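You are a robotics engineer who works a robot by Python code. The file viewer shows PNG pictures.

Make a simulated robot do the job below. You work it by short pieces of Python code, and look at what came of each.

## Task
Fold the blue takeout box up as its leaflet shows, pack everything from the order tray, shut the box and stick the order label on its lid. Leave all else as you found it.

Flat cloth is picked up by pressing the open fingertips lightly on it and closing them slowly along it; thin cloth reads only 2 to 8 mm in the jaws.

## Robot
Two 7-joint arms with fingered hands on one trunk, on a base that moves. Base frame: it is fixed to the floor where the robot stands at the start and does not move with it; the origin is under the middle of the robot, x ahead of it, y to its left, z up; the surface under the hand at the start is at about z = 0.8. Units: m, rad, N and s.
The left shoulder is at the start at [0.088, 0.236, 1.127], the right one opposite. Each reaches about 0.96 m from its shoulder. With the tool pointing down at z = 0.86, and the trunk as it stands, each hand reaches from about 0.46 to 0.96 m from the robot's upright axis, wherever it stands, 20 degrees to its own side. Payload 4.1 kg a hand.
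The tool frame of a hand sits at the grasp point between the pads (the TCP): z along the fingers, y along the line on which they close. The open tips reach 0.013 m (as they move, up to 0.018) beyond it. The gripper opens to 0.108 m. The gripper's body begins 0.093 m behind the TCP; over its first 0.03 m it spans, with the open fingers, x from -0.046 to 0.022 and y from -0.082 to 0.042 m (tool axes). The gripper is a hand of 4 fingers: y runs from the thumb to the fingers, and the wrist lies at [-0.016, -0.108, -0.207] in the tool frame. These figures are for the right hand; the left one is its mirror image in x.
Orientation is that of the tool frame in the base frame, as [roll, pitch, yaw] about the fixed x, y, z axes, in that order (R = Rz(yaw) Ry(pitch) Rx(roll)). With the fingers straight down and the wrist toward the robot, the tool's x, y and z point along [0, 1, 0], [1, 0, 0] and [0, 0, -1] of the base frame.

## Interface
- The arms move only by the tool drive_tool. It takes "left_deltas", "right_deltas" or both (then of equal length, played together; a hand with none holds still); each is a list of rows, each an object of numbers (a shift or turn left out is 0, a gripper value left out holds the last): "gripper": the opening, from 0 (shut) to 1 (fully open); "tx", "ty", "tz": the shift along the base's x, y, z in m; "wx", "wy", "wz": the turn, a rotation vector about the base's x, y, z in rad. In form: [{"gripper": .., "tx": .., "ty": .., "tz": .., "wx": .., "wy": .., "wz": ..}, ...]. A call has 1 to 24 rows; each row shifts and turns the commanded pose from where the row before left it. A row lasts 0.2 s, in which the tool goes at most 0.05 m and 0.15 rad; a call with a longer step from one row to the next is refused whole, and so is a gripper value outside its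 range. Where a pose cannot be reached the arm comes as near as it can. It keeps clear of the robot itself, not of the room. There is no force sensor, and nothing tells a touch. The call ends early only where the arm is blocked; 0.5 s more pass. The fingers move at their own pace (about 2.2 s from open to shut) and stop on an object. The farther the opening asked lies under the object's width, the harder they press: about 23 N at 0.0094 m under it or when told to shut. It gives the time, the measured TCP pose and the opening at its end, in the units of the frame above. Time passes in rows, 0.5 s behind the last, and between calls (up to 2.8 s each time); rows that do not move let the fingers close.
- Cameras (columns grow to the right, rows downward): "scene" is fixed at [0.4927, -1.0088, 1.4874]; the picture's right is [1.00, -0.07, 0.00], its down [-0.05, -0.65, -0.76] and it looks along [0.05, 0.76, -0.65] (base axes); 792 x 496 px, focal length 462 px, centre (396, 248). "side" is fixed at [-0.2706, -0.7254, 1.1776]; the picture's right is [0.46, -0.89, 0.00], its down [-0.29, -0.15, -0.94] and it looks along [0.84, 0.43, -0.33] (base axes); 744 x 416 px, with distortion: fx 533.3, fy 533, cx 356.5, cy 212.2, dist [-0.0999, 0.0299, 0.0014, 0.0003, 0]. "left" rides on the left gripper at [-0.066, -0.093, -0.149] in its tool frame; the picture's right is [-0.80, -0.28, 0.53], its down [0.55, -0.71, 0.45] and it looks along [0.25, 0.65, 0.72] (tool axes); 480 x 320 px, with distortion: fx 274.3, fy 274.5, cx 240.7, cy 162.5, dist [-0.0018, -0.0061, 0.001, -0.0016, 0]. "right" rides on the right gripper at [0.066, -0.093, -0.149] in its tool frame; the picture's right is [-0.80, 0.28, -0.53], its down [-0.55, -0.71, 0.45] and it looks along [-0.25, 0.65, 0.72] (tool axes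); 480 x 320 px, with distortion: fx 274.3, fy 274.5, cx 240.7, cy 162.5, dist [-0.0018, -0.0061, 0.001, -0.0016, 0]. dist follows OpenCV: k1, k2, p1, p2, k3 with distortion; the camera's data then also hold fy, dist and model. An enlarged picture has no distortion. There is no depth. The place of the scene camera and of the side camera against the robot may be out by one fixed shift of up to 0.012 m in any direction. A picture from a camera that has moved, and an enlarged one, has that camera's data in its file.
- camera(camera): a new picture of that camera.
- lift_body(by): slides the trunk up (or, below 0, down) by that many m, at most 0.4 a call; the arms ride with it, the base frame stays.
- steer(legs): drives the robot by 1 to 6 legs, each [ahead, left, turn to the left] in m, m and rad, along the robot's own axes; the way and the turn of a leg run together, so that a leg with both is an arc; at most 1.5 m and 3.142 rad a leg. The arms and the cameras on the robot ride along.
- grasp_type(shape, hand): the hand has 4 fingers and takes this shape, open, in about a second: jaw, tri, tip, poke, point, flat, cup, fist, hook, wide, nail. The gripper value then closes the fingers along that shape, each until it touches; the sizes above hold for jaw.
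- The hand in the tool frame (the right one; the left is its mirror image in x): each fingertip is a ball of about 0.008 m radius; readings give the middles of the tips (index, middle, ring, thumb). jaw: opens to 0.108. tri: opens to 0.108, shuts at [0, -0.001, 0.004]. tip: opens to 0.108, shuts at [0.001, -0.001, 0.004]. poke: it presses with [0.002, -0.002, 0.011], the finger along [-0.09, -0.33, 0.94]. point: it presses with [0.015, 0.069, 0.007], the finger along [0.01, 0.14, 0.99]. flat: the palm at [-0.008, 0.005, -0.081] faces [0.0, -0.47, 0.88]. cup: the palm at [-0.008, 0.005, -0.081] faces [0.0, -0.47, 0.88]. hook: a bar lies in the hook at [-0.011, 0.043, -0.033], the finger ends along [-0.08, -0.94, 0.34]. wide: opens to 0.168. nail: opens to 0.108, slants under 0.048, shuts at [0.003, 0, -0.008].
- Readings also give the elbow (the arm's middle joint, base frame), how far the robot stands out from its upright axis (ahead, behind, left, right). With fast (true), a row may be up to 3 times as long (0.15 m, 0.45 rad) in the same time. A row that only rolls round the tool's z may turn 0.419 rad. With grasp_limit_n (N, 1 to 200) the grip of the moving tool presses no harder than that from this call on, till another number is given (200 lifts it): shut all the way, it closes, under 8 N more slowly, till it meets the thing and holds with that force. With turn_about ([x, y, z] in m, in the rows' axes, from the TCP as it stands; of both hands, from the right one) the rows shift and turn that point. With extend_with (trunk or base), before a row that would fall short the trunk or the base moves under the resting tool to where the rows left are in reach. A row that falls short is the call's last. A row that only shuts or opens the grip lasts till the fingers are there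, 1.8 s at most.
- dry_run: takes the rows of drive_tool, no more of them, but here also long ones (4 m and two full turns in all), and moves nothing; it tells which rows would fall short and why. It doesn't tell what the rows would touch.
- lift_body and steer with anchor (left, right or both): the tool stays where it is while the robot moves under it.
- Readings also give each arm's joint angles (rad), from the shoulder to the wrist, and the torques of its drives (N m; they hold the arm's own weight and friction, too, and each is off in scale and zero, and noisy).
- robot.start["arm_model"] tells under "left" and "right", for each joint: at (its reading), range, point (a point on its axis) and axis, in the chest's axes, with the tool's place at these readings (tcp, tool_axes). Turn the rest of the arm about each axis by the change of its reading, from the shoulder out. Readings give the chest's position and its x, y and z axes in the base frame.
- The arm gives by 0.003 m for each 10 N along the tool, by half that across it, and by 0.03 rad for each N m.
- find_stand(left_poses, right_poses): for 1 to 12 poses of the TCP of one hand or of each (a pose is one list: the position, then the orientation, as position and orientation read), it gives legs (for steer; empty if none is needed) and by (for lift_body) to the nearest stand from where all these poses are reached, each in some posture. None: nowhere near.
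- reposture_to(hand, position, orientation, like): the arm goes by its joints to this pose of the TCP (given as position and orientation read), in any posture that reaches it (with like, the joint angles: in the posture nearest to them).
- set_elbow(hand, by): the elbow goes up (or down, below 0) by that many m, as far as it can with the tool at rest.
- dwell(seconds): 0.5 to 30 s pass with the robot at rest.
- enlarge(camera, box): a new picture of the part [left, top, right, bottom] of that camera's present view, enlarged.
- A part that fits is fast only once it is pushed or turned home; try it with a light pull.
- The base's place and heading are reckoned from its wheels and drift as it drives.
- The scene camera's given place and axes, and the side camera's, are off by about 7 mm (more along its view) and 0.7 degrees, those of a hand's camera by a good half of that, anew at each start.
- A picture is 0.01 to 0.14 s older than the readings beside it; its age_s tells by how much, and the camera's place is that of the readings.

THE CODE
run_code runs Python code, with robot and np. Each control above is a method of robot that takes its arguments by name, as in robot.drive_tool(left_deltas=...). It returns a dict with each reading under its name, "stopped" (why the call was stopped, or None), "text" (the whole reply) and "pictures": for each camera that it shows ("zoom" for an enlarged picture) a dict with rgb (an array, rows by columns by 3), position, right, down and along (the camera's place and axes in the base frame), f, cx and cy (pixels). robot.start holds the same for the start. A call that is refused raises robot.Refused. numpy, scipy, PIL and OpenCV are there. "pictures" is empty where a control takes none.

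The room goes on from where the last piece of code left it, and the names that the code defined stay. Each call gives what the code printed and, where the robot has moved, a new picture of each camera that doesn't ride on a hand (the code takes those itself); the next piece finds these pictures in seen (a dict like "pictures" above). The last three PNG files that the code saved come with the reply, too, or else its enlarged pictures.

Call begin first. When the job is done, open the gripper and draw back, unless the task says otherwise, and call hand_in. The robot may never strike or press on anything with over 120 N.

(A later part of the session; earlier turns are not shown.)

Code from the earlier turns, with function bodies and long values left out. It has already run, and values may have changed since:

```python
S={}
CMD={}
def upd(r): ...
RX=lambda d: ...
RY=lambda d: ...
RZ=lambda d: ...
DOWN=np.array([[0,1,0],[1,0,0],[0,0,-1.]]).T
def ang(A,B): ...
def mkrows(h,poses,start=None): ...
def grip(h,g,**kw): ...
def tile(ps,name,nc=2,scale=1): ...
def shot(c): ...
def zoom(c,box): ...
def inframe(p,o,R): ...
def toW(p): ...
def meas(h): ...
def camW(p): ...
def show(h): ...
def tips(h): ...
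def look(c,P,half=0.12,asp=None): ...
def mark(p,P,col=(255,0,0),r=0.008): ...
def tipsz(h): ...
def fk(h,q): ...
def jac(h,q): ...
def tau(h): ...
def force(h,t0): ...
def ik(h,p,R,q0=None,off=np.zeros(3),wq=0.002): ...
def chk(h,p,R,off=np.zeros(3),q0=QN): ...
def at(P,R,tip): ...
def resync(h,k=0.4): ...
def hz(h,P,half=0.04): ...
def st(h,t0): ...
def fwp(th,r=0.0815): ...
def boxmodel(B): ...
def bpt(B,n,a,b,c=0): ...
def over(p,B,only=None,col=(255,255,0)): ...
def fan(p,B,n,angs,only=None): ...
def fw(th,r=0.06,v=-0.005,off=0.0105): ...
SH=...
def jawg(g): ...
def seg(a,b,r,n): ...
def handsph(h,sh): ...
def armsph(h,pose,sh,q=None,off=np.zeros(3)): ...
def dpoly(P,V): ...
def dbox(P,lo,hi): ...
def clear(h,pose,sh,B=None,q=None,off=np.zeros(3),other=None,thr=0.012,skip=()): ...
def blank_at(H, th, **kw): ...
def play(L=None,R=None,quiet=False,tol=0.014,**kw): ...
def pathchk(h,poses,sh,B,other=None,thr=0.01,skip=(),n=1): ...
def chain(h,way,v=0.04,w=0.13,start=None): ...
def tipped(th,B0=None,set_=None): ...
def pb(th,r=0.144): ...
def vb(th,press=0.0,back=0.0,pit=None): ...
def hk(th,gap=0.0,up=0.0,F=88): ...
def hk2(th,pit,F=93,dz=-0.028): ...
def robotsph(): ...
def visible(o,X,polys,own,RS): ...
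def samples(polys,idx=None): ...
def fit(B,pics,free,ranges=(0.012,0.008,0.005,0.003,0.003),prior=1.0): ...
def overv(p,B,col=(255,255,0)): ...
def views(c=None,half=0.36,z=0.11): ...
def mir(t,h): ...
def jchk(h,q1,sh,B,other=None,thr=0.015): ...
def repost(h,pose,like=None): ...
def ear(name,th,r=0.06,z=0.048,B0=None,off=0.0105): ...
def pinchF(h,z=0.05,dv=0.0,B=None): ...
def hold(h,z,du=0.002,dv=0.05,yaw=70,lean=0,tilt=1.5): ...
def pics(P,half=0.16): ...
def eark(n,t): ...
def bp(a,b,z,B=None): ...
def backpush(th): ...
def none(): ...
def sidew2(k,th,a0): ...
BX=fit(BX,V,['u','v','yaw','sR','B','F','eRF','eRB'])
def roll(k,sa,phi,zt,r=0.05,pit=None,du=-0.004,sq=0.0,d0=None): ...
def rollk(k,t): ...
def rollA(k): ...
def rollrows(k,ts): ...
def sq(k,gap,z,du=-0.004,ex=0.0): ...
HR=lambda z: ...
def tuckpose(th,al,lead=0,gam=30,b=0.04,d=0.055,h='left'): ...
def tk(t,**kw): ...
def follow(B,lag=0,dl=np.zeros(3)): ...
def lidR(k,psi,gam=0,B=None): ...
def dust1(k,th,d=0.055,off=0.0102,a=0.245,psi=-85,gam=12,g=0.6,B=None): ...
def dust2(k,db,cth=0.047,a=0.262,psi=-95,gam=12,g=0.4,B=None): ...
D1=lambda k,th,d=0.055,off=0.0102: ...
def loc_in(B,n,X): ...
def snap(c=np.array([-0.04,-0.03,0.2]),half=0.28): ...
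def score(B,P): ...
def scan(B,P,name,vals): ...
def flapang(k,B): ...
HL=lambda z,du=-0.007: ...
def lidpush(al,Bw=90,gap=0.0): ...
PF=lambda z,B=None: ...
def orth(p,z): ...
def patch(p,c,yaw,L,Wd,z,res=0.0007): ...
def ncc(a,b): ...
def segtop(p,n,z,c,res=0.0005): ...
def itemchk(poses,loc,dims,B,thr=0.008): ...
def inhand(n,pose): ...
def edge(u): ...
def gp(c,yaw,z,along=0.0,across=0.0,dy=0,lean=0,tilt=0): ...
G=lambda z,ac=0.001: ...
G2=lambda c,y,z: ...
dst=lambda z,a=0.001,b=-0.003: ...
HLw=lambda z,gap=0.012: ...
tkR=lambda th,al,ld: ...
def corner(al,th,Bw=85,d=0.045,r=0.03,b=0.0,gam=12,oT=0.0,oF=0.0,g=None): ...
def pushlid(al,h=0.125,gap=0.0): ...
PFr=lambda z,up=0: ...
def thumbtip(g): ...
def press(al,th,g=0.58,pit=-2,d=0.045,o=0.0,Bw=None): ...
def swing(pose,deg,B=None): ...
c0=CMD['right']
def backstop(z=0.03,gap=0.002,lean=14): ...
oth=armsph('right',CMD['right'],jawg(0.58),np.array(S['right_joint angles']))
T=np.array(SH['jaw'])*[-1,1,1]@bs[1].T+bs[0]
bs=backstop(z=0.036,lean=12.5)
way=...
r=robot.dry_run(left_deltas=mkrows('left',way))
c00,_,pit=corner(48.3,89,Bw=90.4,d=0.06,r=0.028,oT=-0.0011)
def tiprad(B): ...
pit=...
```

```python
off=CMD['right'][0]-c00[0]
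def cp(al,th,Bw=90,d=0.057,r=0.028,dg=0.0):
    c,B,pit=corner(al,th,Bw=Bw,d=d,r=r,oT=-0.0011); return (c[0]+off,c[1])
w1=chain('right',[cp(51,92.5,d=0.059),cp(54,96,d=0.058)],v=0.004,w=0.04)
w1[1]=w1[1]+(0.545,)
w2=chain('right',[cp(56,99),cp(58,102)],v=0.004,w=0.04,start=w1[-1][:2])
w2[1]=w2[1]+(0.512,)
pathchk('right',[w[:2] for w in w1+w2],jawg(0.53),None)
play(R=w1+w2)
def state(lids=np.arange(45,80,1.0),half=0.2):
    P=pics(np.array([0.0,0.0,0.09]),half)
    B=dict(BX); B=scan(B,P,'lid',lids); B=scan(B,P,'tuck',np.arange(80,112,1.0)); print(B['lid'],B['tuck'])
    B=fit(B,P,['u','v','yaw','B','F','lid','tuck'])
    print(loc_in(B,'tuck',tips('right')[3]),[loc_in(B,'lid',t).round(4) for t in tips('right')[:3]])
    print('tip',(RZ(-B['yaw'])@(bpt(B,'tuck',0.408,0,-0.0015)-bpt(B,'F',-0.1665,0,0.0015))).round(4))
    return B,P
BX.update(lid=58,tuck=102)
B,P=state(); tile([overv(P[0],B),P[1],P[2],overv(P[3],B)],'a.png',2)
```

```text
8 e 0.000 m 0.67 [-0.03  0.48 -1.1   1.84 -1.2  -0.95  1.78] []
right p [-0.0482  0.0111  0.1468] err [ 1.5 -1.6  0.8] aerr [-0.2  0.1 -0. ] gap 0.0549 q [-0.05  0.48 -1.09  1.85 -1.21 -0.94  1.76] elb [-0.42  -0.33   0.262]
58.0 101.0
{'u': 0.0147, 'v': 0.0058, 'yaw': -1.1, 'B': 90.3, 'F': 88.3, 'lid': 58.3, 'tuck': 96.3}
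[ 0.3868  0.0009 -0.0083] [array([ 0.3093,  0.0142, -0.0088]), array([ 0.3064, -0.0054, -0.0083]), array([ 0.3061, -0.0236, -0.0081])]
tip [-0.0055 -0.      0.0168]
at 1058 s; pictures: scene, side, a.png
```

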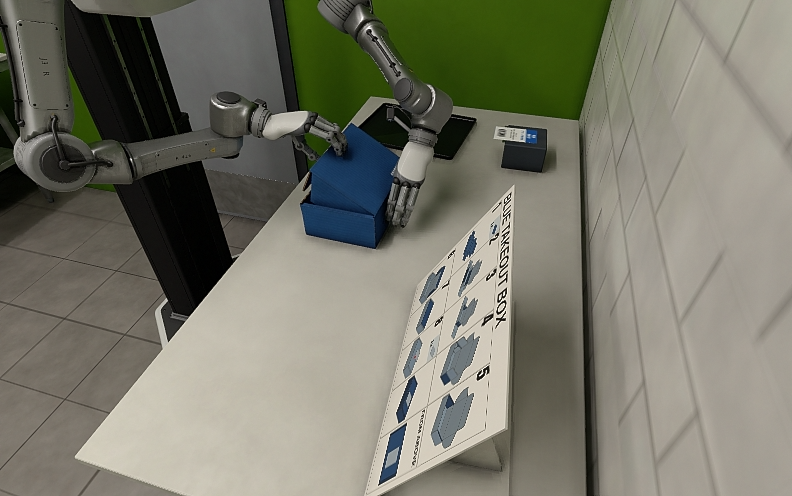

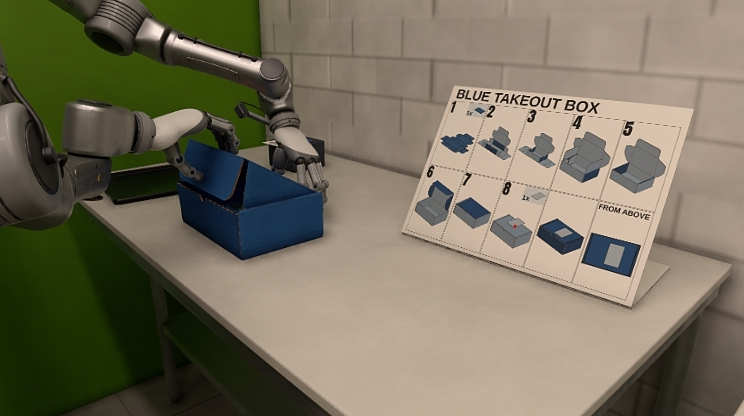

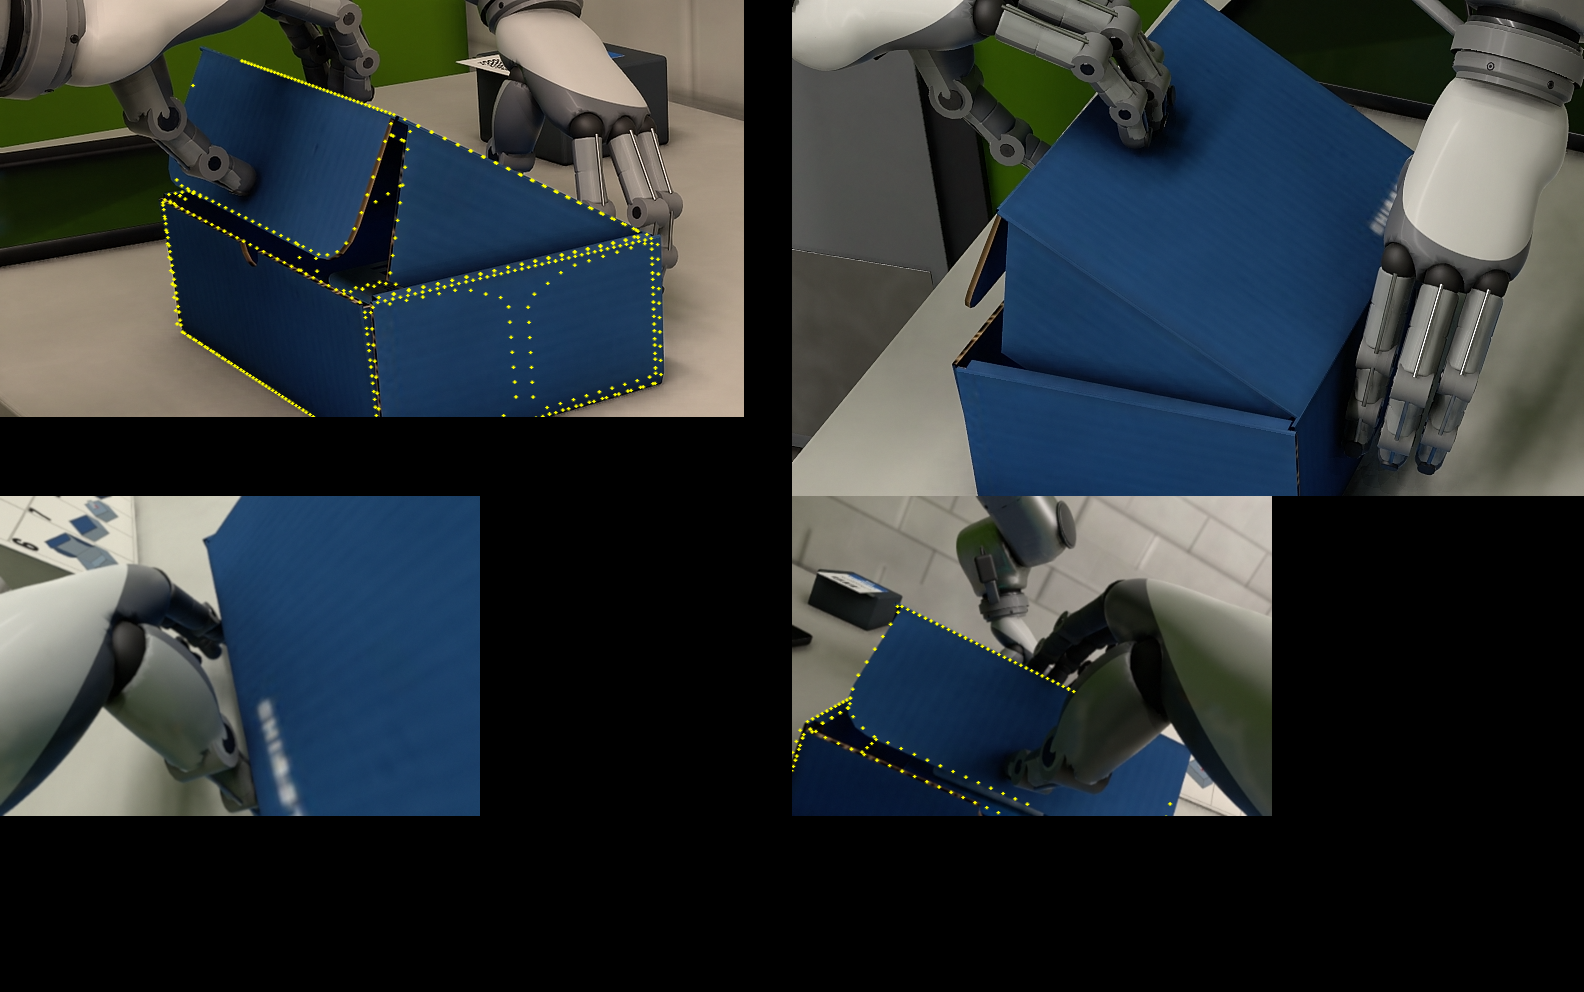

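```python
BX.update(u=0.0147,v=0.0058,yaw=-1.1,lid=58.3,tuck=96.3,B=90.3,F=88)
c0,_,pit=corner(58.3,96.3,Bw=90.3,d=0.056,r=0.0245,oT=-0.0015,oF=-0.0013); print(c0[0],c0[2],pit,meas('right')[0],CMD['right'][0])
off=CMD['right'][0]-c0[0]
def cp(al,th,Bw=90.3,d=0.057,r=0.0245):
    c,B,pit=corner(al,th,Bw=Bw,d=d,r=r,oT=-0.0015,oF=-0.0013); print(round(c[2],3),round(pit,1),end=' | '); return (c[0]+off,c[1])
w=chain('right',[cp(59,100,d=0.057,r=0.026),cp(60.5,104,d=0.058,r=0.027)],v=0.003,w=0.03)
play(R=w); show('left')
BX.update(lid=60.5,tuck=103)
B,P=state(); tile([overv(P[0],B),look('scene',bp(-0.085,-0.11,0.09),0.08),P[1],overv(P[3],B)],'a.png',2)
```

```text
[-0.0473  0.0121  0.1474] 0.5028148595752545 36.36293840523547 [-0.0482  0.0111  0.1468] [-0.0496  0.0127  0.146 ]
0.504 39.1 | 0.5 43.3 | right p [-0.0465  0.0115  0.1368] err [ 1.6 -1.2 -0. ] aerr [-0.4  0.2  0.2] gap 0.0549 q [-0.04  0.48 -1.09  1.75 -1.38 -0.93  1.92] elb [-0.419 -0.331  0.262]
left p [0.1096 0.0023 0.0399] err [-0.9 -0.   1.2] aerr [-0.3  0.1  0. ] gap 0.1051 q [ 0.93  0.15 -1.13  0.85  1.6  -0.95 -0.86] elb [-0.103  0.28   0.395]
61.0 98.0
{'u': 0.0149, 'v': 0.0062, 'yaw': -1.1, 'B': 90.3, 'F': 88.4, 'lid': 61.1, 'tuck': 97.7}
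[ 0.388   0.0005 -0.0032] [array([ 0.3056,  0.0144, -0.0091]), array([ 0.3019, -0.0052, -0.0082]), array([ 0.3022, -0.0234, -0.0088])]
tip [-0.0045  0.      0.0074]
at 1060 s; pictures: scene, side, a.png
```

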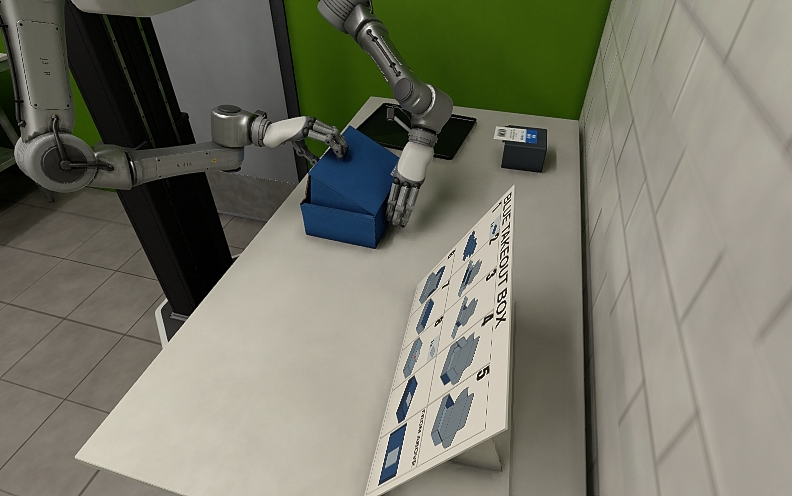

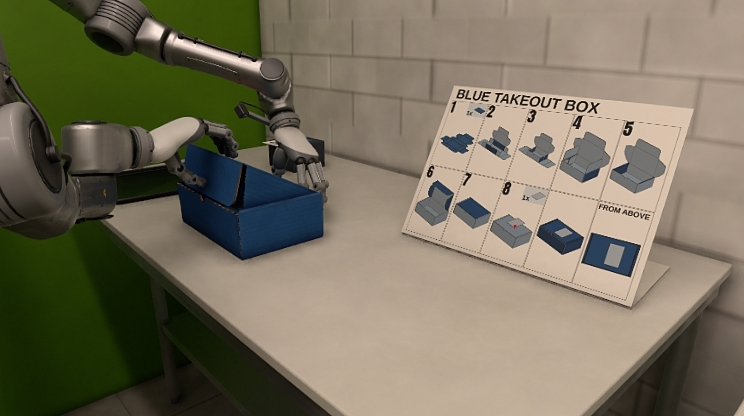

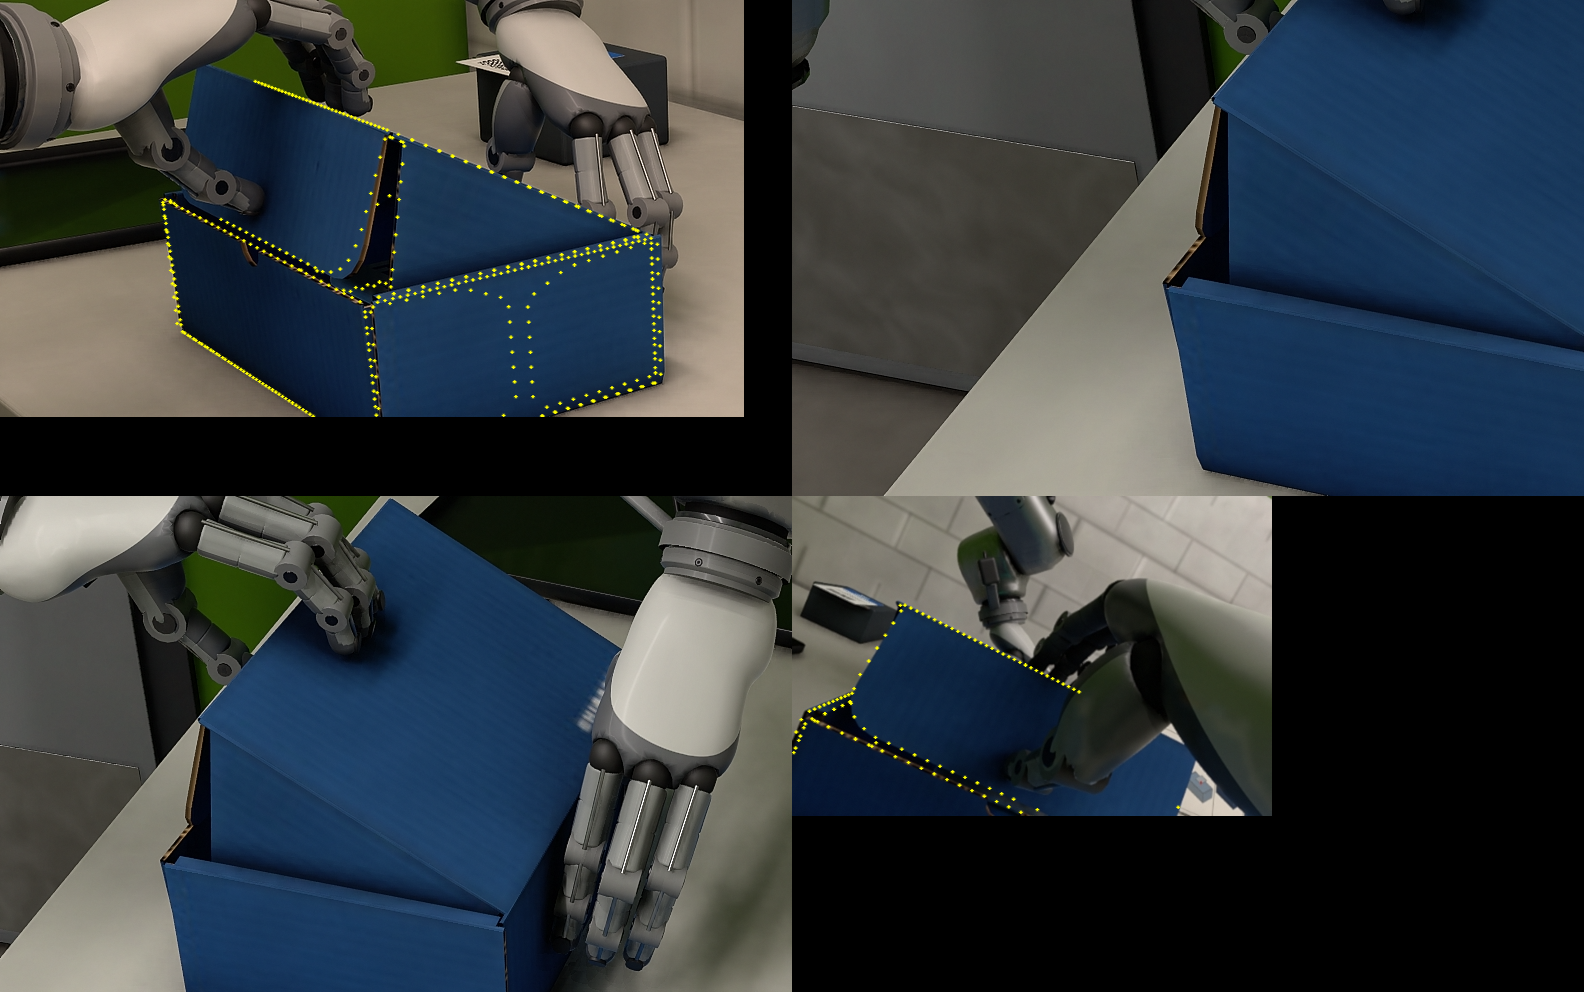

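```python
Z=[look('side',bp(-0.085,-0.07,0.10),0.07),look('scene',bp(-0.085,-0.10,0.10),0.08),hz('right',bp(-0.085,0.08,0.09),0.06)]
print([ (t,round(score(dict(B,tuck=t),Z),1)) for t in np.arange(96,109,1.0)])
B2=dict(B,tuck=103.5)
tile([overv(z,B2) for z in Z]+[Z[0]],'a.png',2)
print('tip',(RZ(-B['yaw'])@(bpt(B2,'tuck',0.408,0,-0.0015)-bpt(B2,'F',-0.1665,0,0.0015))).round(4))
```

```text
[(np.float64(96.0), np.float64(174.5)), (np.float64(97.0), np.float64(178.5)), (np.float64(98.0), np.float64(179.1)), (np.float64(99.0), np.float64(174.8)), (np.float64(100.0), np.float64(165.3)), (np.float64(101.0), np.float64(162.8)), (np.float64(102.0), np.float64(162.9)), (np.float64(103.0), np.float64(161.0)), (np.float64(104.0), np.float64(160.7)), (np.float64(105.0), np.float64(161.5)), (np.float64(106.0), np.float64(159.0)), (np.float64(107.0), np.float64(156.5)), (np.float64(108.0), np.float64(156.5))]
tip [0.0029 0.     0.0049]
at 1060 s; pictures: a.png
```

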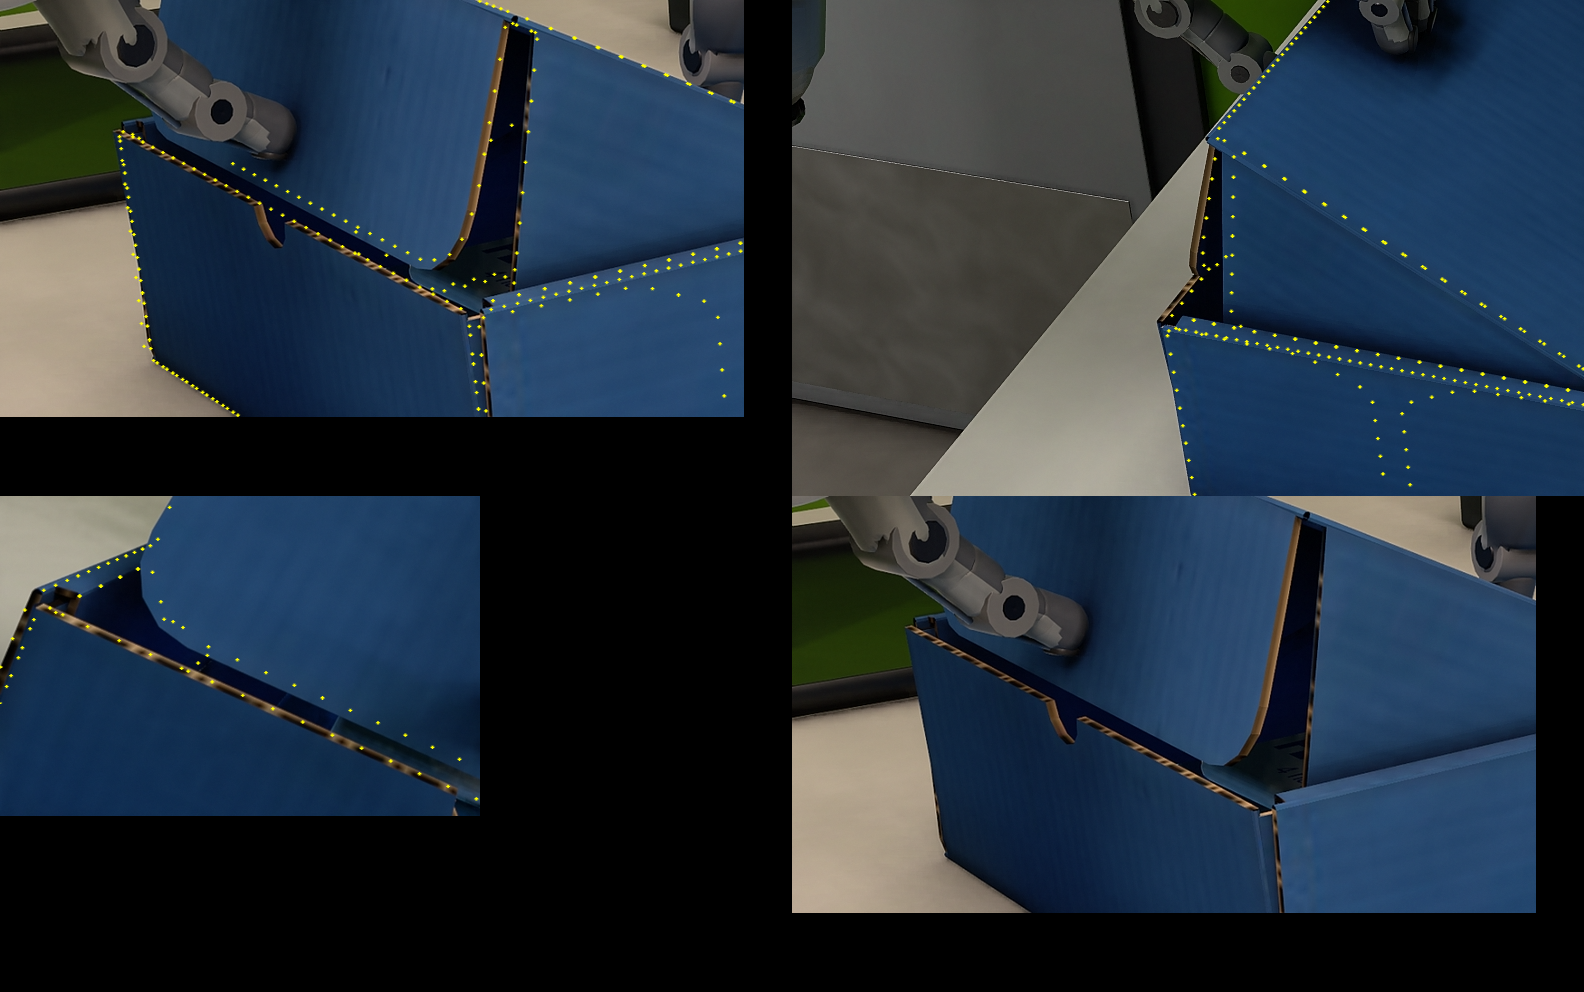

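```python
w=chain('right',[cp(60.7,106,d=0.057,r=0.028),cp(62.5,106,d=0.057,r=0.028),cp(65.5,105,d=0.056,r=0.029)],v=0.002,w=0.03)
play(R=w); show('left')
BX.update(lid=66,tuck=104.5,u=0.0149,v=0.006)
Z=[look('side',bp(-0.085,-0.03,0.10),0.11),look('scene',bp(-0.05,-0.10,0.10),0.12),hz('right',bp(-0.085,0.07,0.09),0.08),shot('left')]
tile(Z,'a.png',2)
print(loc_in(BX,'tuck',tips('right')[3]),[loc_in(BX,'lid',t).round(4) for t in tips('right')[:3]],tips('right')[3])
```

```text
0.487 43.8 | 0.487 45.6 | 0.486 46.6 | right p [-0.0485  0.011   0.125 ] err [ 2.  -1.7  0.4] aerr [-0.3  0.3  0.1] gap 0.0545 q [-0.03  0.48 -1.11  1.68 -1.49 -0.96  2.04] elb [-0.418 -0.331  0.26 ]
left p [0.1098 0.0037 0.0411] err [-0.8  1.4  2.4] aerr [-0.2  0.1  0. ] gap 0.1026 q [ 0.93  0.15 -1.13  0.85  1.6  -0.95 -0.86] elb [-0.105  0.28   0.395]
[ 0.3859  0.0003 -0.0091] [array([ 0.3033,  0.014 , -0.01  ]), array([ 0.2995, -0.005 , -0.0092]), array([ 0.2999, -0.0238, -0.0095])] [-0.0695  0.0079  0.0977]
at 1062 s; pictures: scene, side, a.png
```

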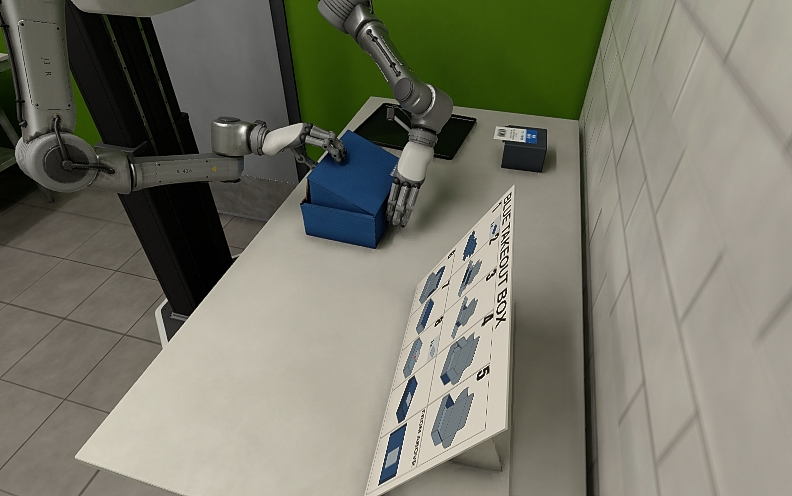

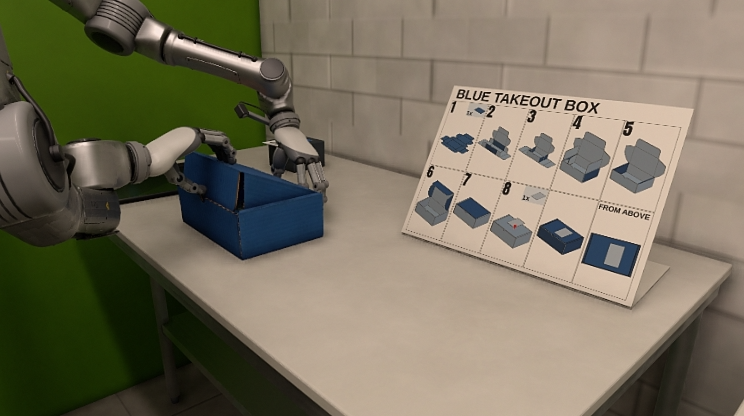

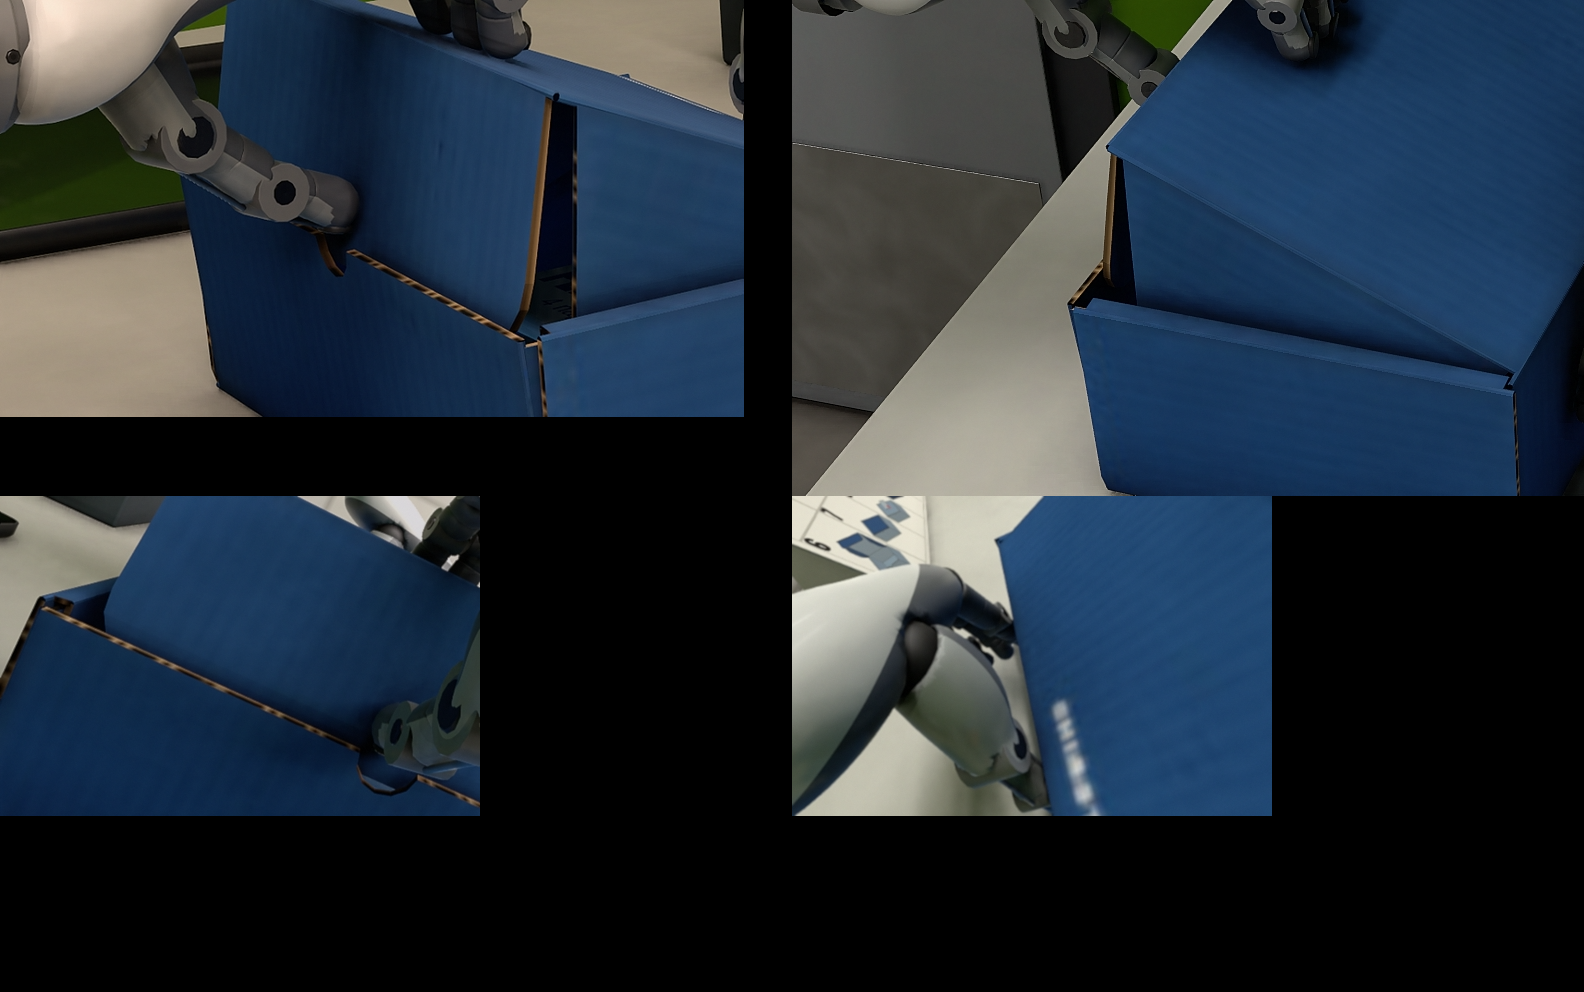

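```python
Fc=tips('right')[:3].mean(0); pm,Rm=meas('right'); ftip=Rm.T@(Fc-pm); print(ftip, loc_in(BX,'lid',Fc))
err=CMD['right'][0]-pm
def fp(al,pit,r=0.030,o=0.0,b=-0.005):
    B=dict(BX,lid=al); R=RZ(BX['yaw'])@RY(-pit)@RX(12)@DOWN
    p=at(bpt(B,'lid',0.331-r,b,-0.0096-o),R,ftip); return (p[0]+err,p[1])
print(fp(66,46.6)[0],CMD['right'][0],ang(fp(66,46.6)[1],CMD['right'][1]))
keys=[(66.5,40),(67.5,32),(70,26),(75,21),(80,17)]
for k in keys+[(85,15),(91,14)]: print(k,clear('right',fp(*k),jawg(0.51),dict(BX,lid=k[0],tuck=100-(k[0]-66)*0.5),skip=('lid',)))
w=chain('right',[fp(*k) for k in keys],v=0.005,w=0.05)
play(R=w); show('left')
Z=[look('side',bp(-0.03,-0.03,0.08),0.16),look('scene',bp(-0.02,-0.05,0.08),0.16),shot('right'),shot('left')]
tile(Z,'a.png',2)
```

```text
[-0.0097  0.0355  0.0033] [ 0.3009 -0.0049 -0.0096]
[-0.0505  0.0128  0.1246] [-0.0505  0.0127  0.1246] 0.00029691174720984913
(66.5, 40) ['th-F 8', 'th-tuck 5']
(67.5, 32) []
(70, 26) []
(75, 21) []
(80, 17) []
(85, 15) []
(91, 14) []
right p [-0.0679  0.0106  0.111 ] err [ 1.4 -2.5  0.2] aerr [-0.1  0.1  0.4] gap 0.054 q [-0.03  0.46 -1.09  1.97 -0.69 -1.06  1.44] elb [-0.416 -0.323  0.257]
left p [0.1098 0.0034 0.0408] err [-0.7  1.1  2.1] aerr [-0.3  0.1  0. ] gap 0.1014 q [ 0.93  0.15 -1.13  0.85  1.6  -0.95 -0.86] elb [-0.103  0.28   0.396]
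at 1065 s; pictures: scene, side, a.png
```

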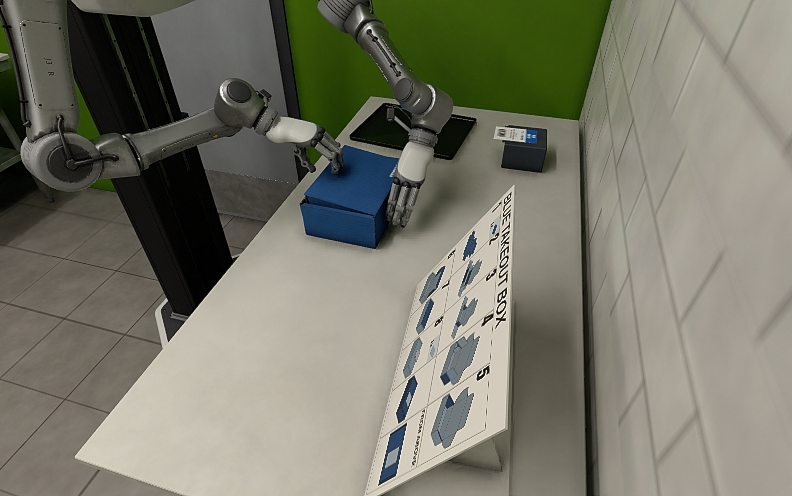

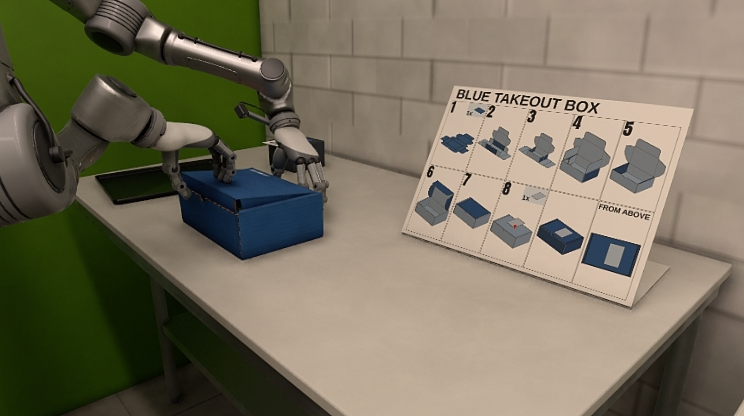

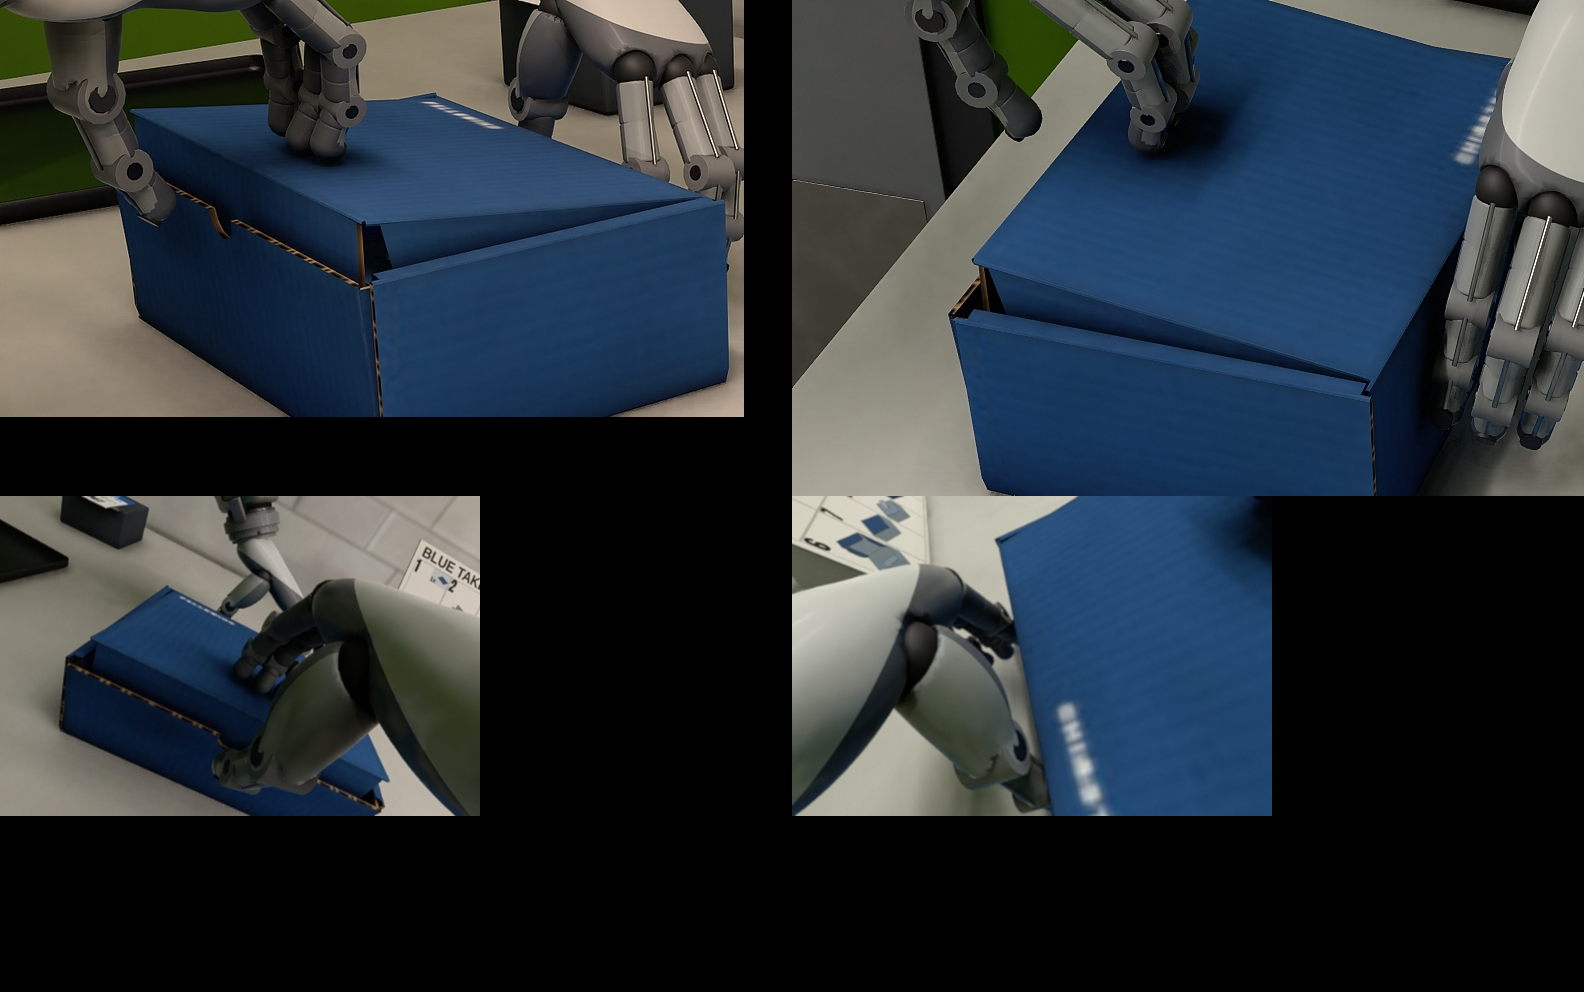

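```python
for k in [(84,15),(87,14),(89.5,14),(91,14)]:
    play(R=chain('right',[fp(*k)],v=0.003,w=0.05)); print(k,tips('right')[:3,2].round(4))
Z=[look('side',bp(-0.03,-0.03,0.08),0.16),look('scene',bp(-0.02,-0.05,0.08),0.16),shot('right'),shot('left')]
tile(Z,'a.png',2)
```

```text
right p [-0.0699  0.0121  0.1039] err [ 1.5 -1.1  1. ] aerr [-0.   0.1  0.3] gap 0.0549 q [-0.02  0.45 -1.09  1.97 -0.65 -1.07  1.43] elb [-0.416 -0.322  0.259]
(84, 15) [0.1105 0.1066 0.107 ]
right p [-0.0693  0.0125  0.0967] err [ 3.2 -0.6  0.2] aerr [-0.1 -0.3  0.5] gap 0.0556 q [-0.02  0.45 -1.09  1.95 -0.64 -1.06  1.43] elb [-0.413 -0.321  0.259]
(87, 14) [0.1029 0.0994 0.0995]
right p [-0.0709  0.0117  0.0907] err [ 2.2 -1.5  0. ] aerr [-0.1 -0.3  0.5] gap 0.0552 q [-0.03  0.45 -1.08  1.93 -0.65 -1.04  1.44] elb [-0.417 -0.322  0.256]
(89.5, 14) [0.0969 0.0938 0.0934]
right p [-0.0704  0.0114  0.0907] err [ 2.9 -1.8  3.5] aerr [-0.2 -0.7  0.3] gap 0.0554 q [-0.03  0.44 -1.08  1.92 -0.66 -1.03  1.45] elb [-0.417 -0.321  0.259]
(91, 14) [0.0971 0.094  0.0947]
at 1072 s; pictures: scene, side, a.png
```

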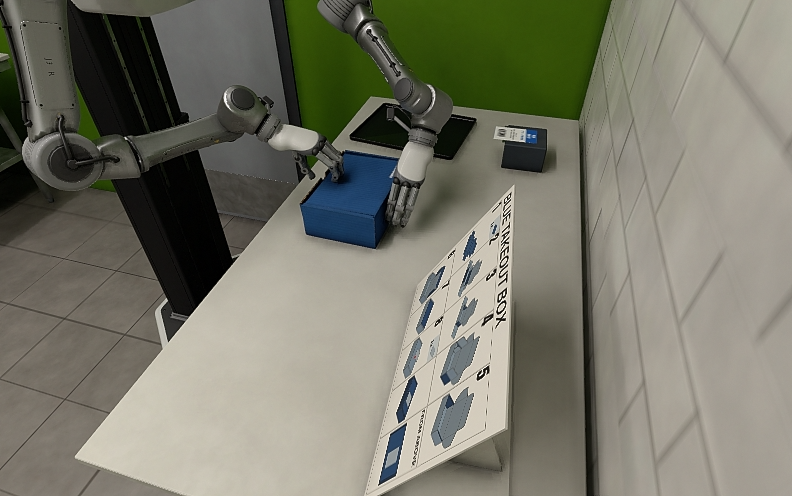

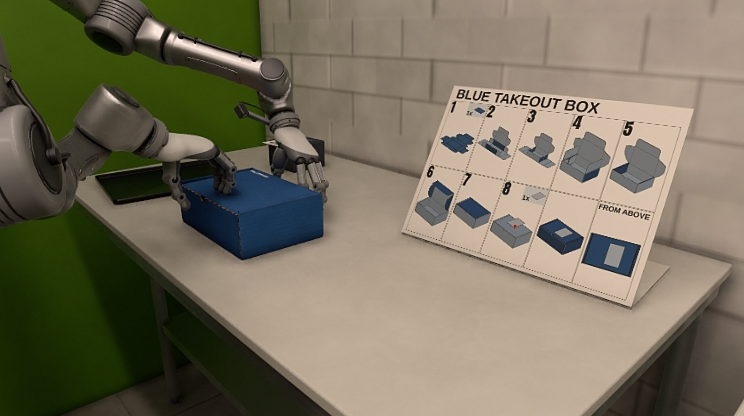

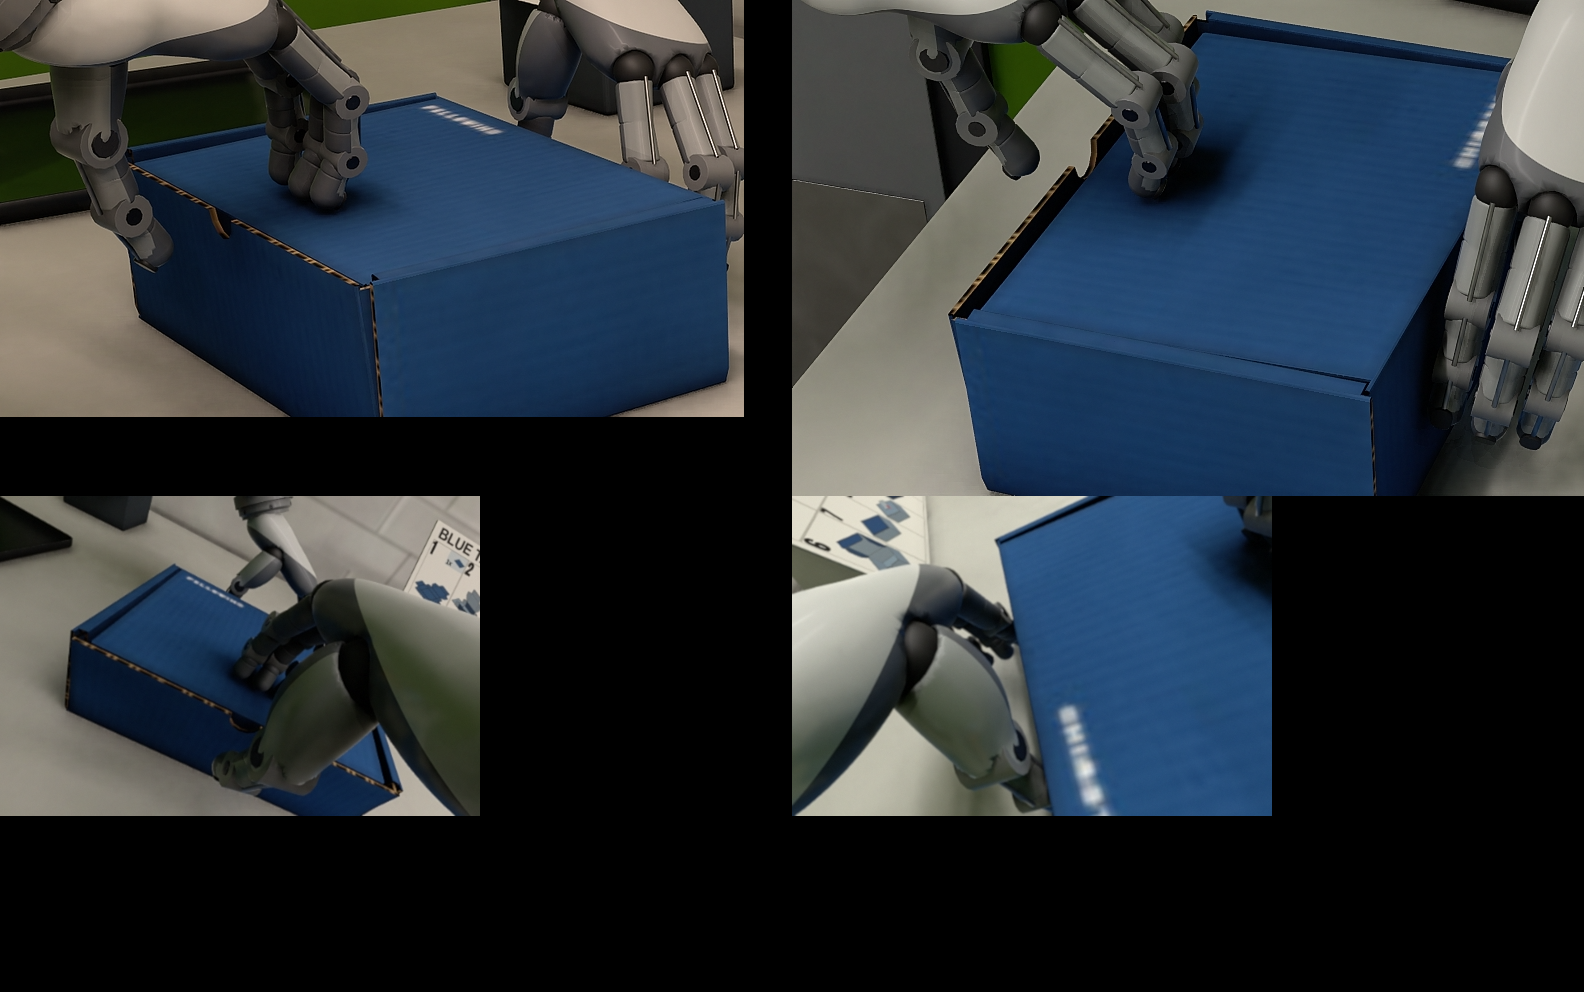

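```python
p0,R0=CMD['right']
play(R=chain('right',[(p0+np.array([0,0,0.02]),R0)],v=0.003)+chain('right',[(p0+np.array([-0.02,-0.02,0.07]),R0)],v=0.02,start=(p0+np.array([0,0,0.02]),R0)))
p0,R0=CMD['left']
play(L=chain('left',[(p0+np.array([0.008,0,0.008]),R0),(p0+np.array([0.02,0,0.09]),R0),(p0+np.array([0.03,0.09,0.15]),R0)],v=0.02))
upd(robot.dwell(seconds=3))
Z=[look('side',bp(-0.0,-0.03,0.07),0.16),look('scene',bp(-0.0,-0.03,0.08),0.18),shot('right'),shot('left')]
tile(Z,'a.png',2)
```

```text
right p [-0.0922 -0.0083  0.1584] err [ 1.1 -1.5  1.2] aerr [-0.1 -0.2  0.3] gap 0.0552 q [-0.04  0.51 -1.09  2.19 -0.59 -1.2   1.33] elb [-0.421 -0.344  0.266]
left p [0.1406 0.091  0.1899] err [ 0.  -1.3  1.2] aerr [-0.3  0.1  0. ] gap 0.1054 q [ 1.01  0.51 -1.07  1.33  1.66 -1.1  -0.63] elb [-0.077  0.406  0.46 ]
at 1083 s; pictures: scene, side, a.png
```

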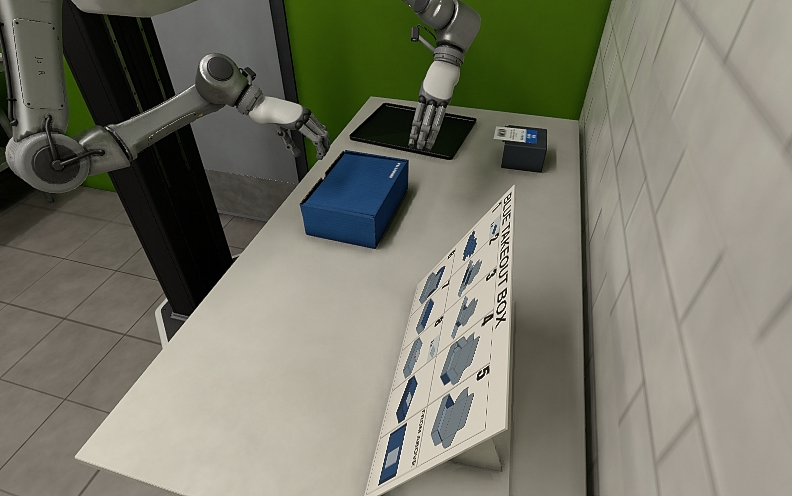

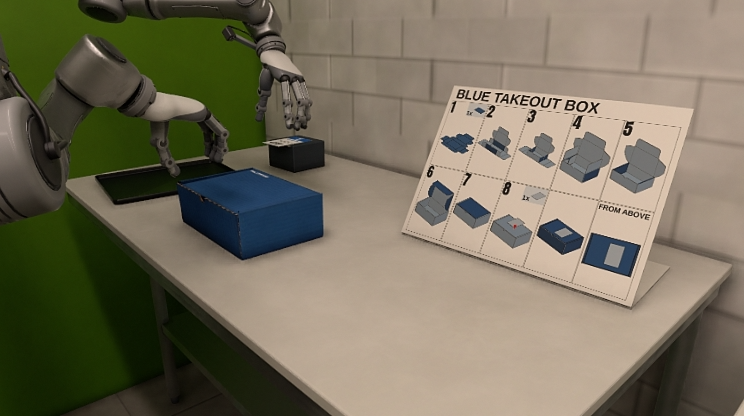

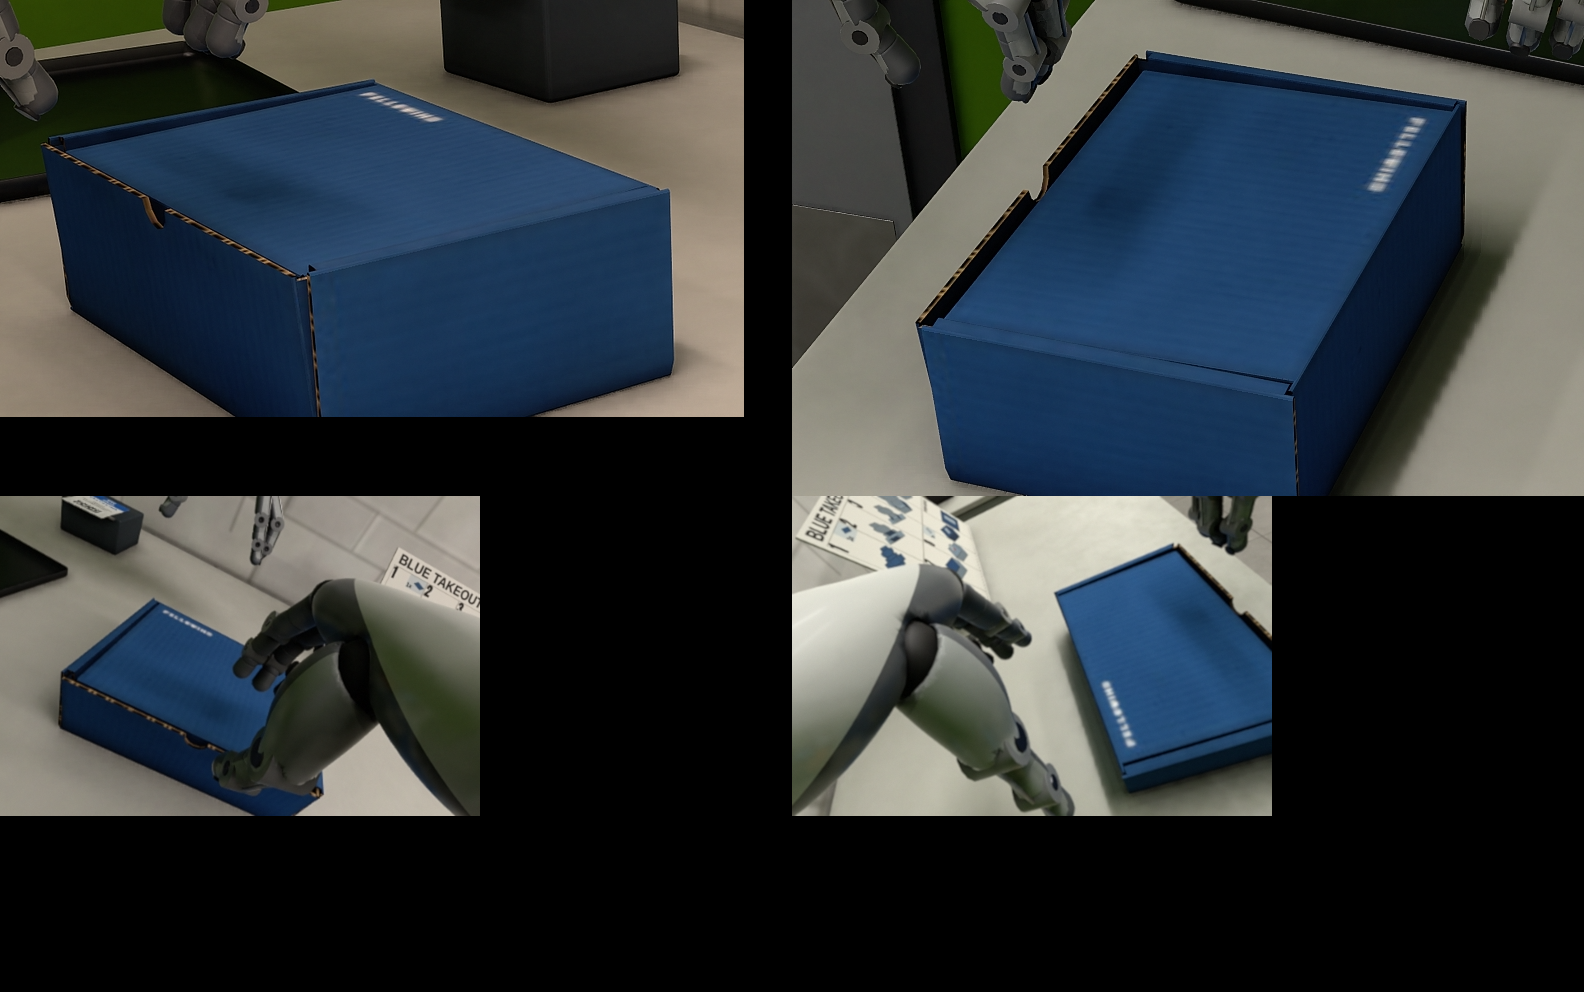

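```python
z1=zoom('side',[485,185,650,285]); z2=zoom('side',[575,200,660,290]); z3=look('scene',np.array([0.34,0.36,0.06]),0.11); z4=look('side',np.array([0.34,0.36,0.06]),0.11)
tile([z1,z2,z3,z4],'a.png',2)
```

```text
at 1083 s; pictures: a.png
```

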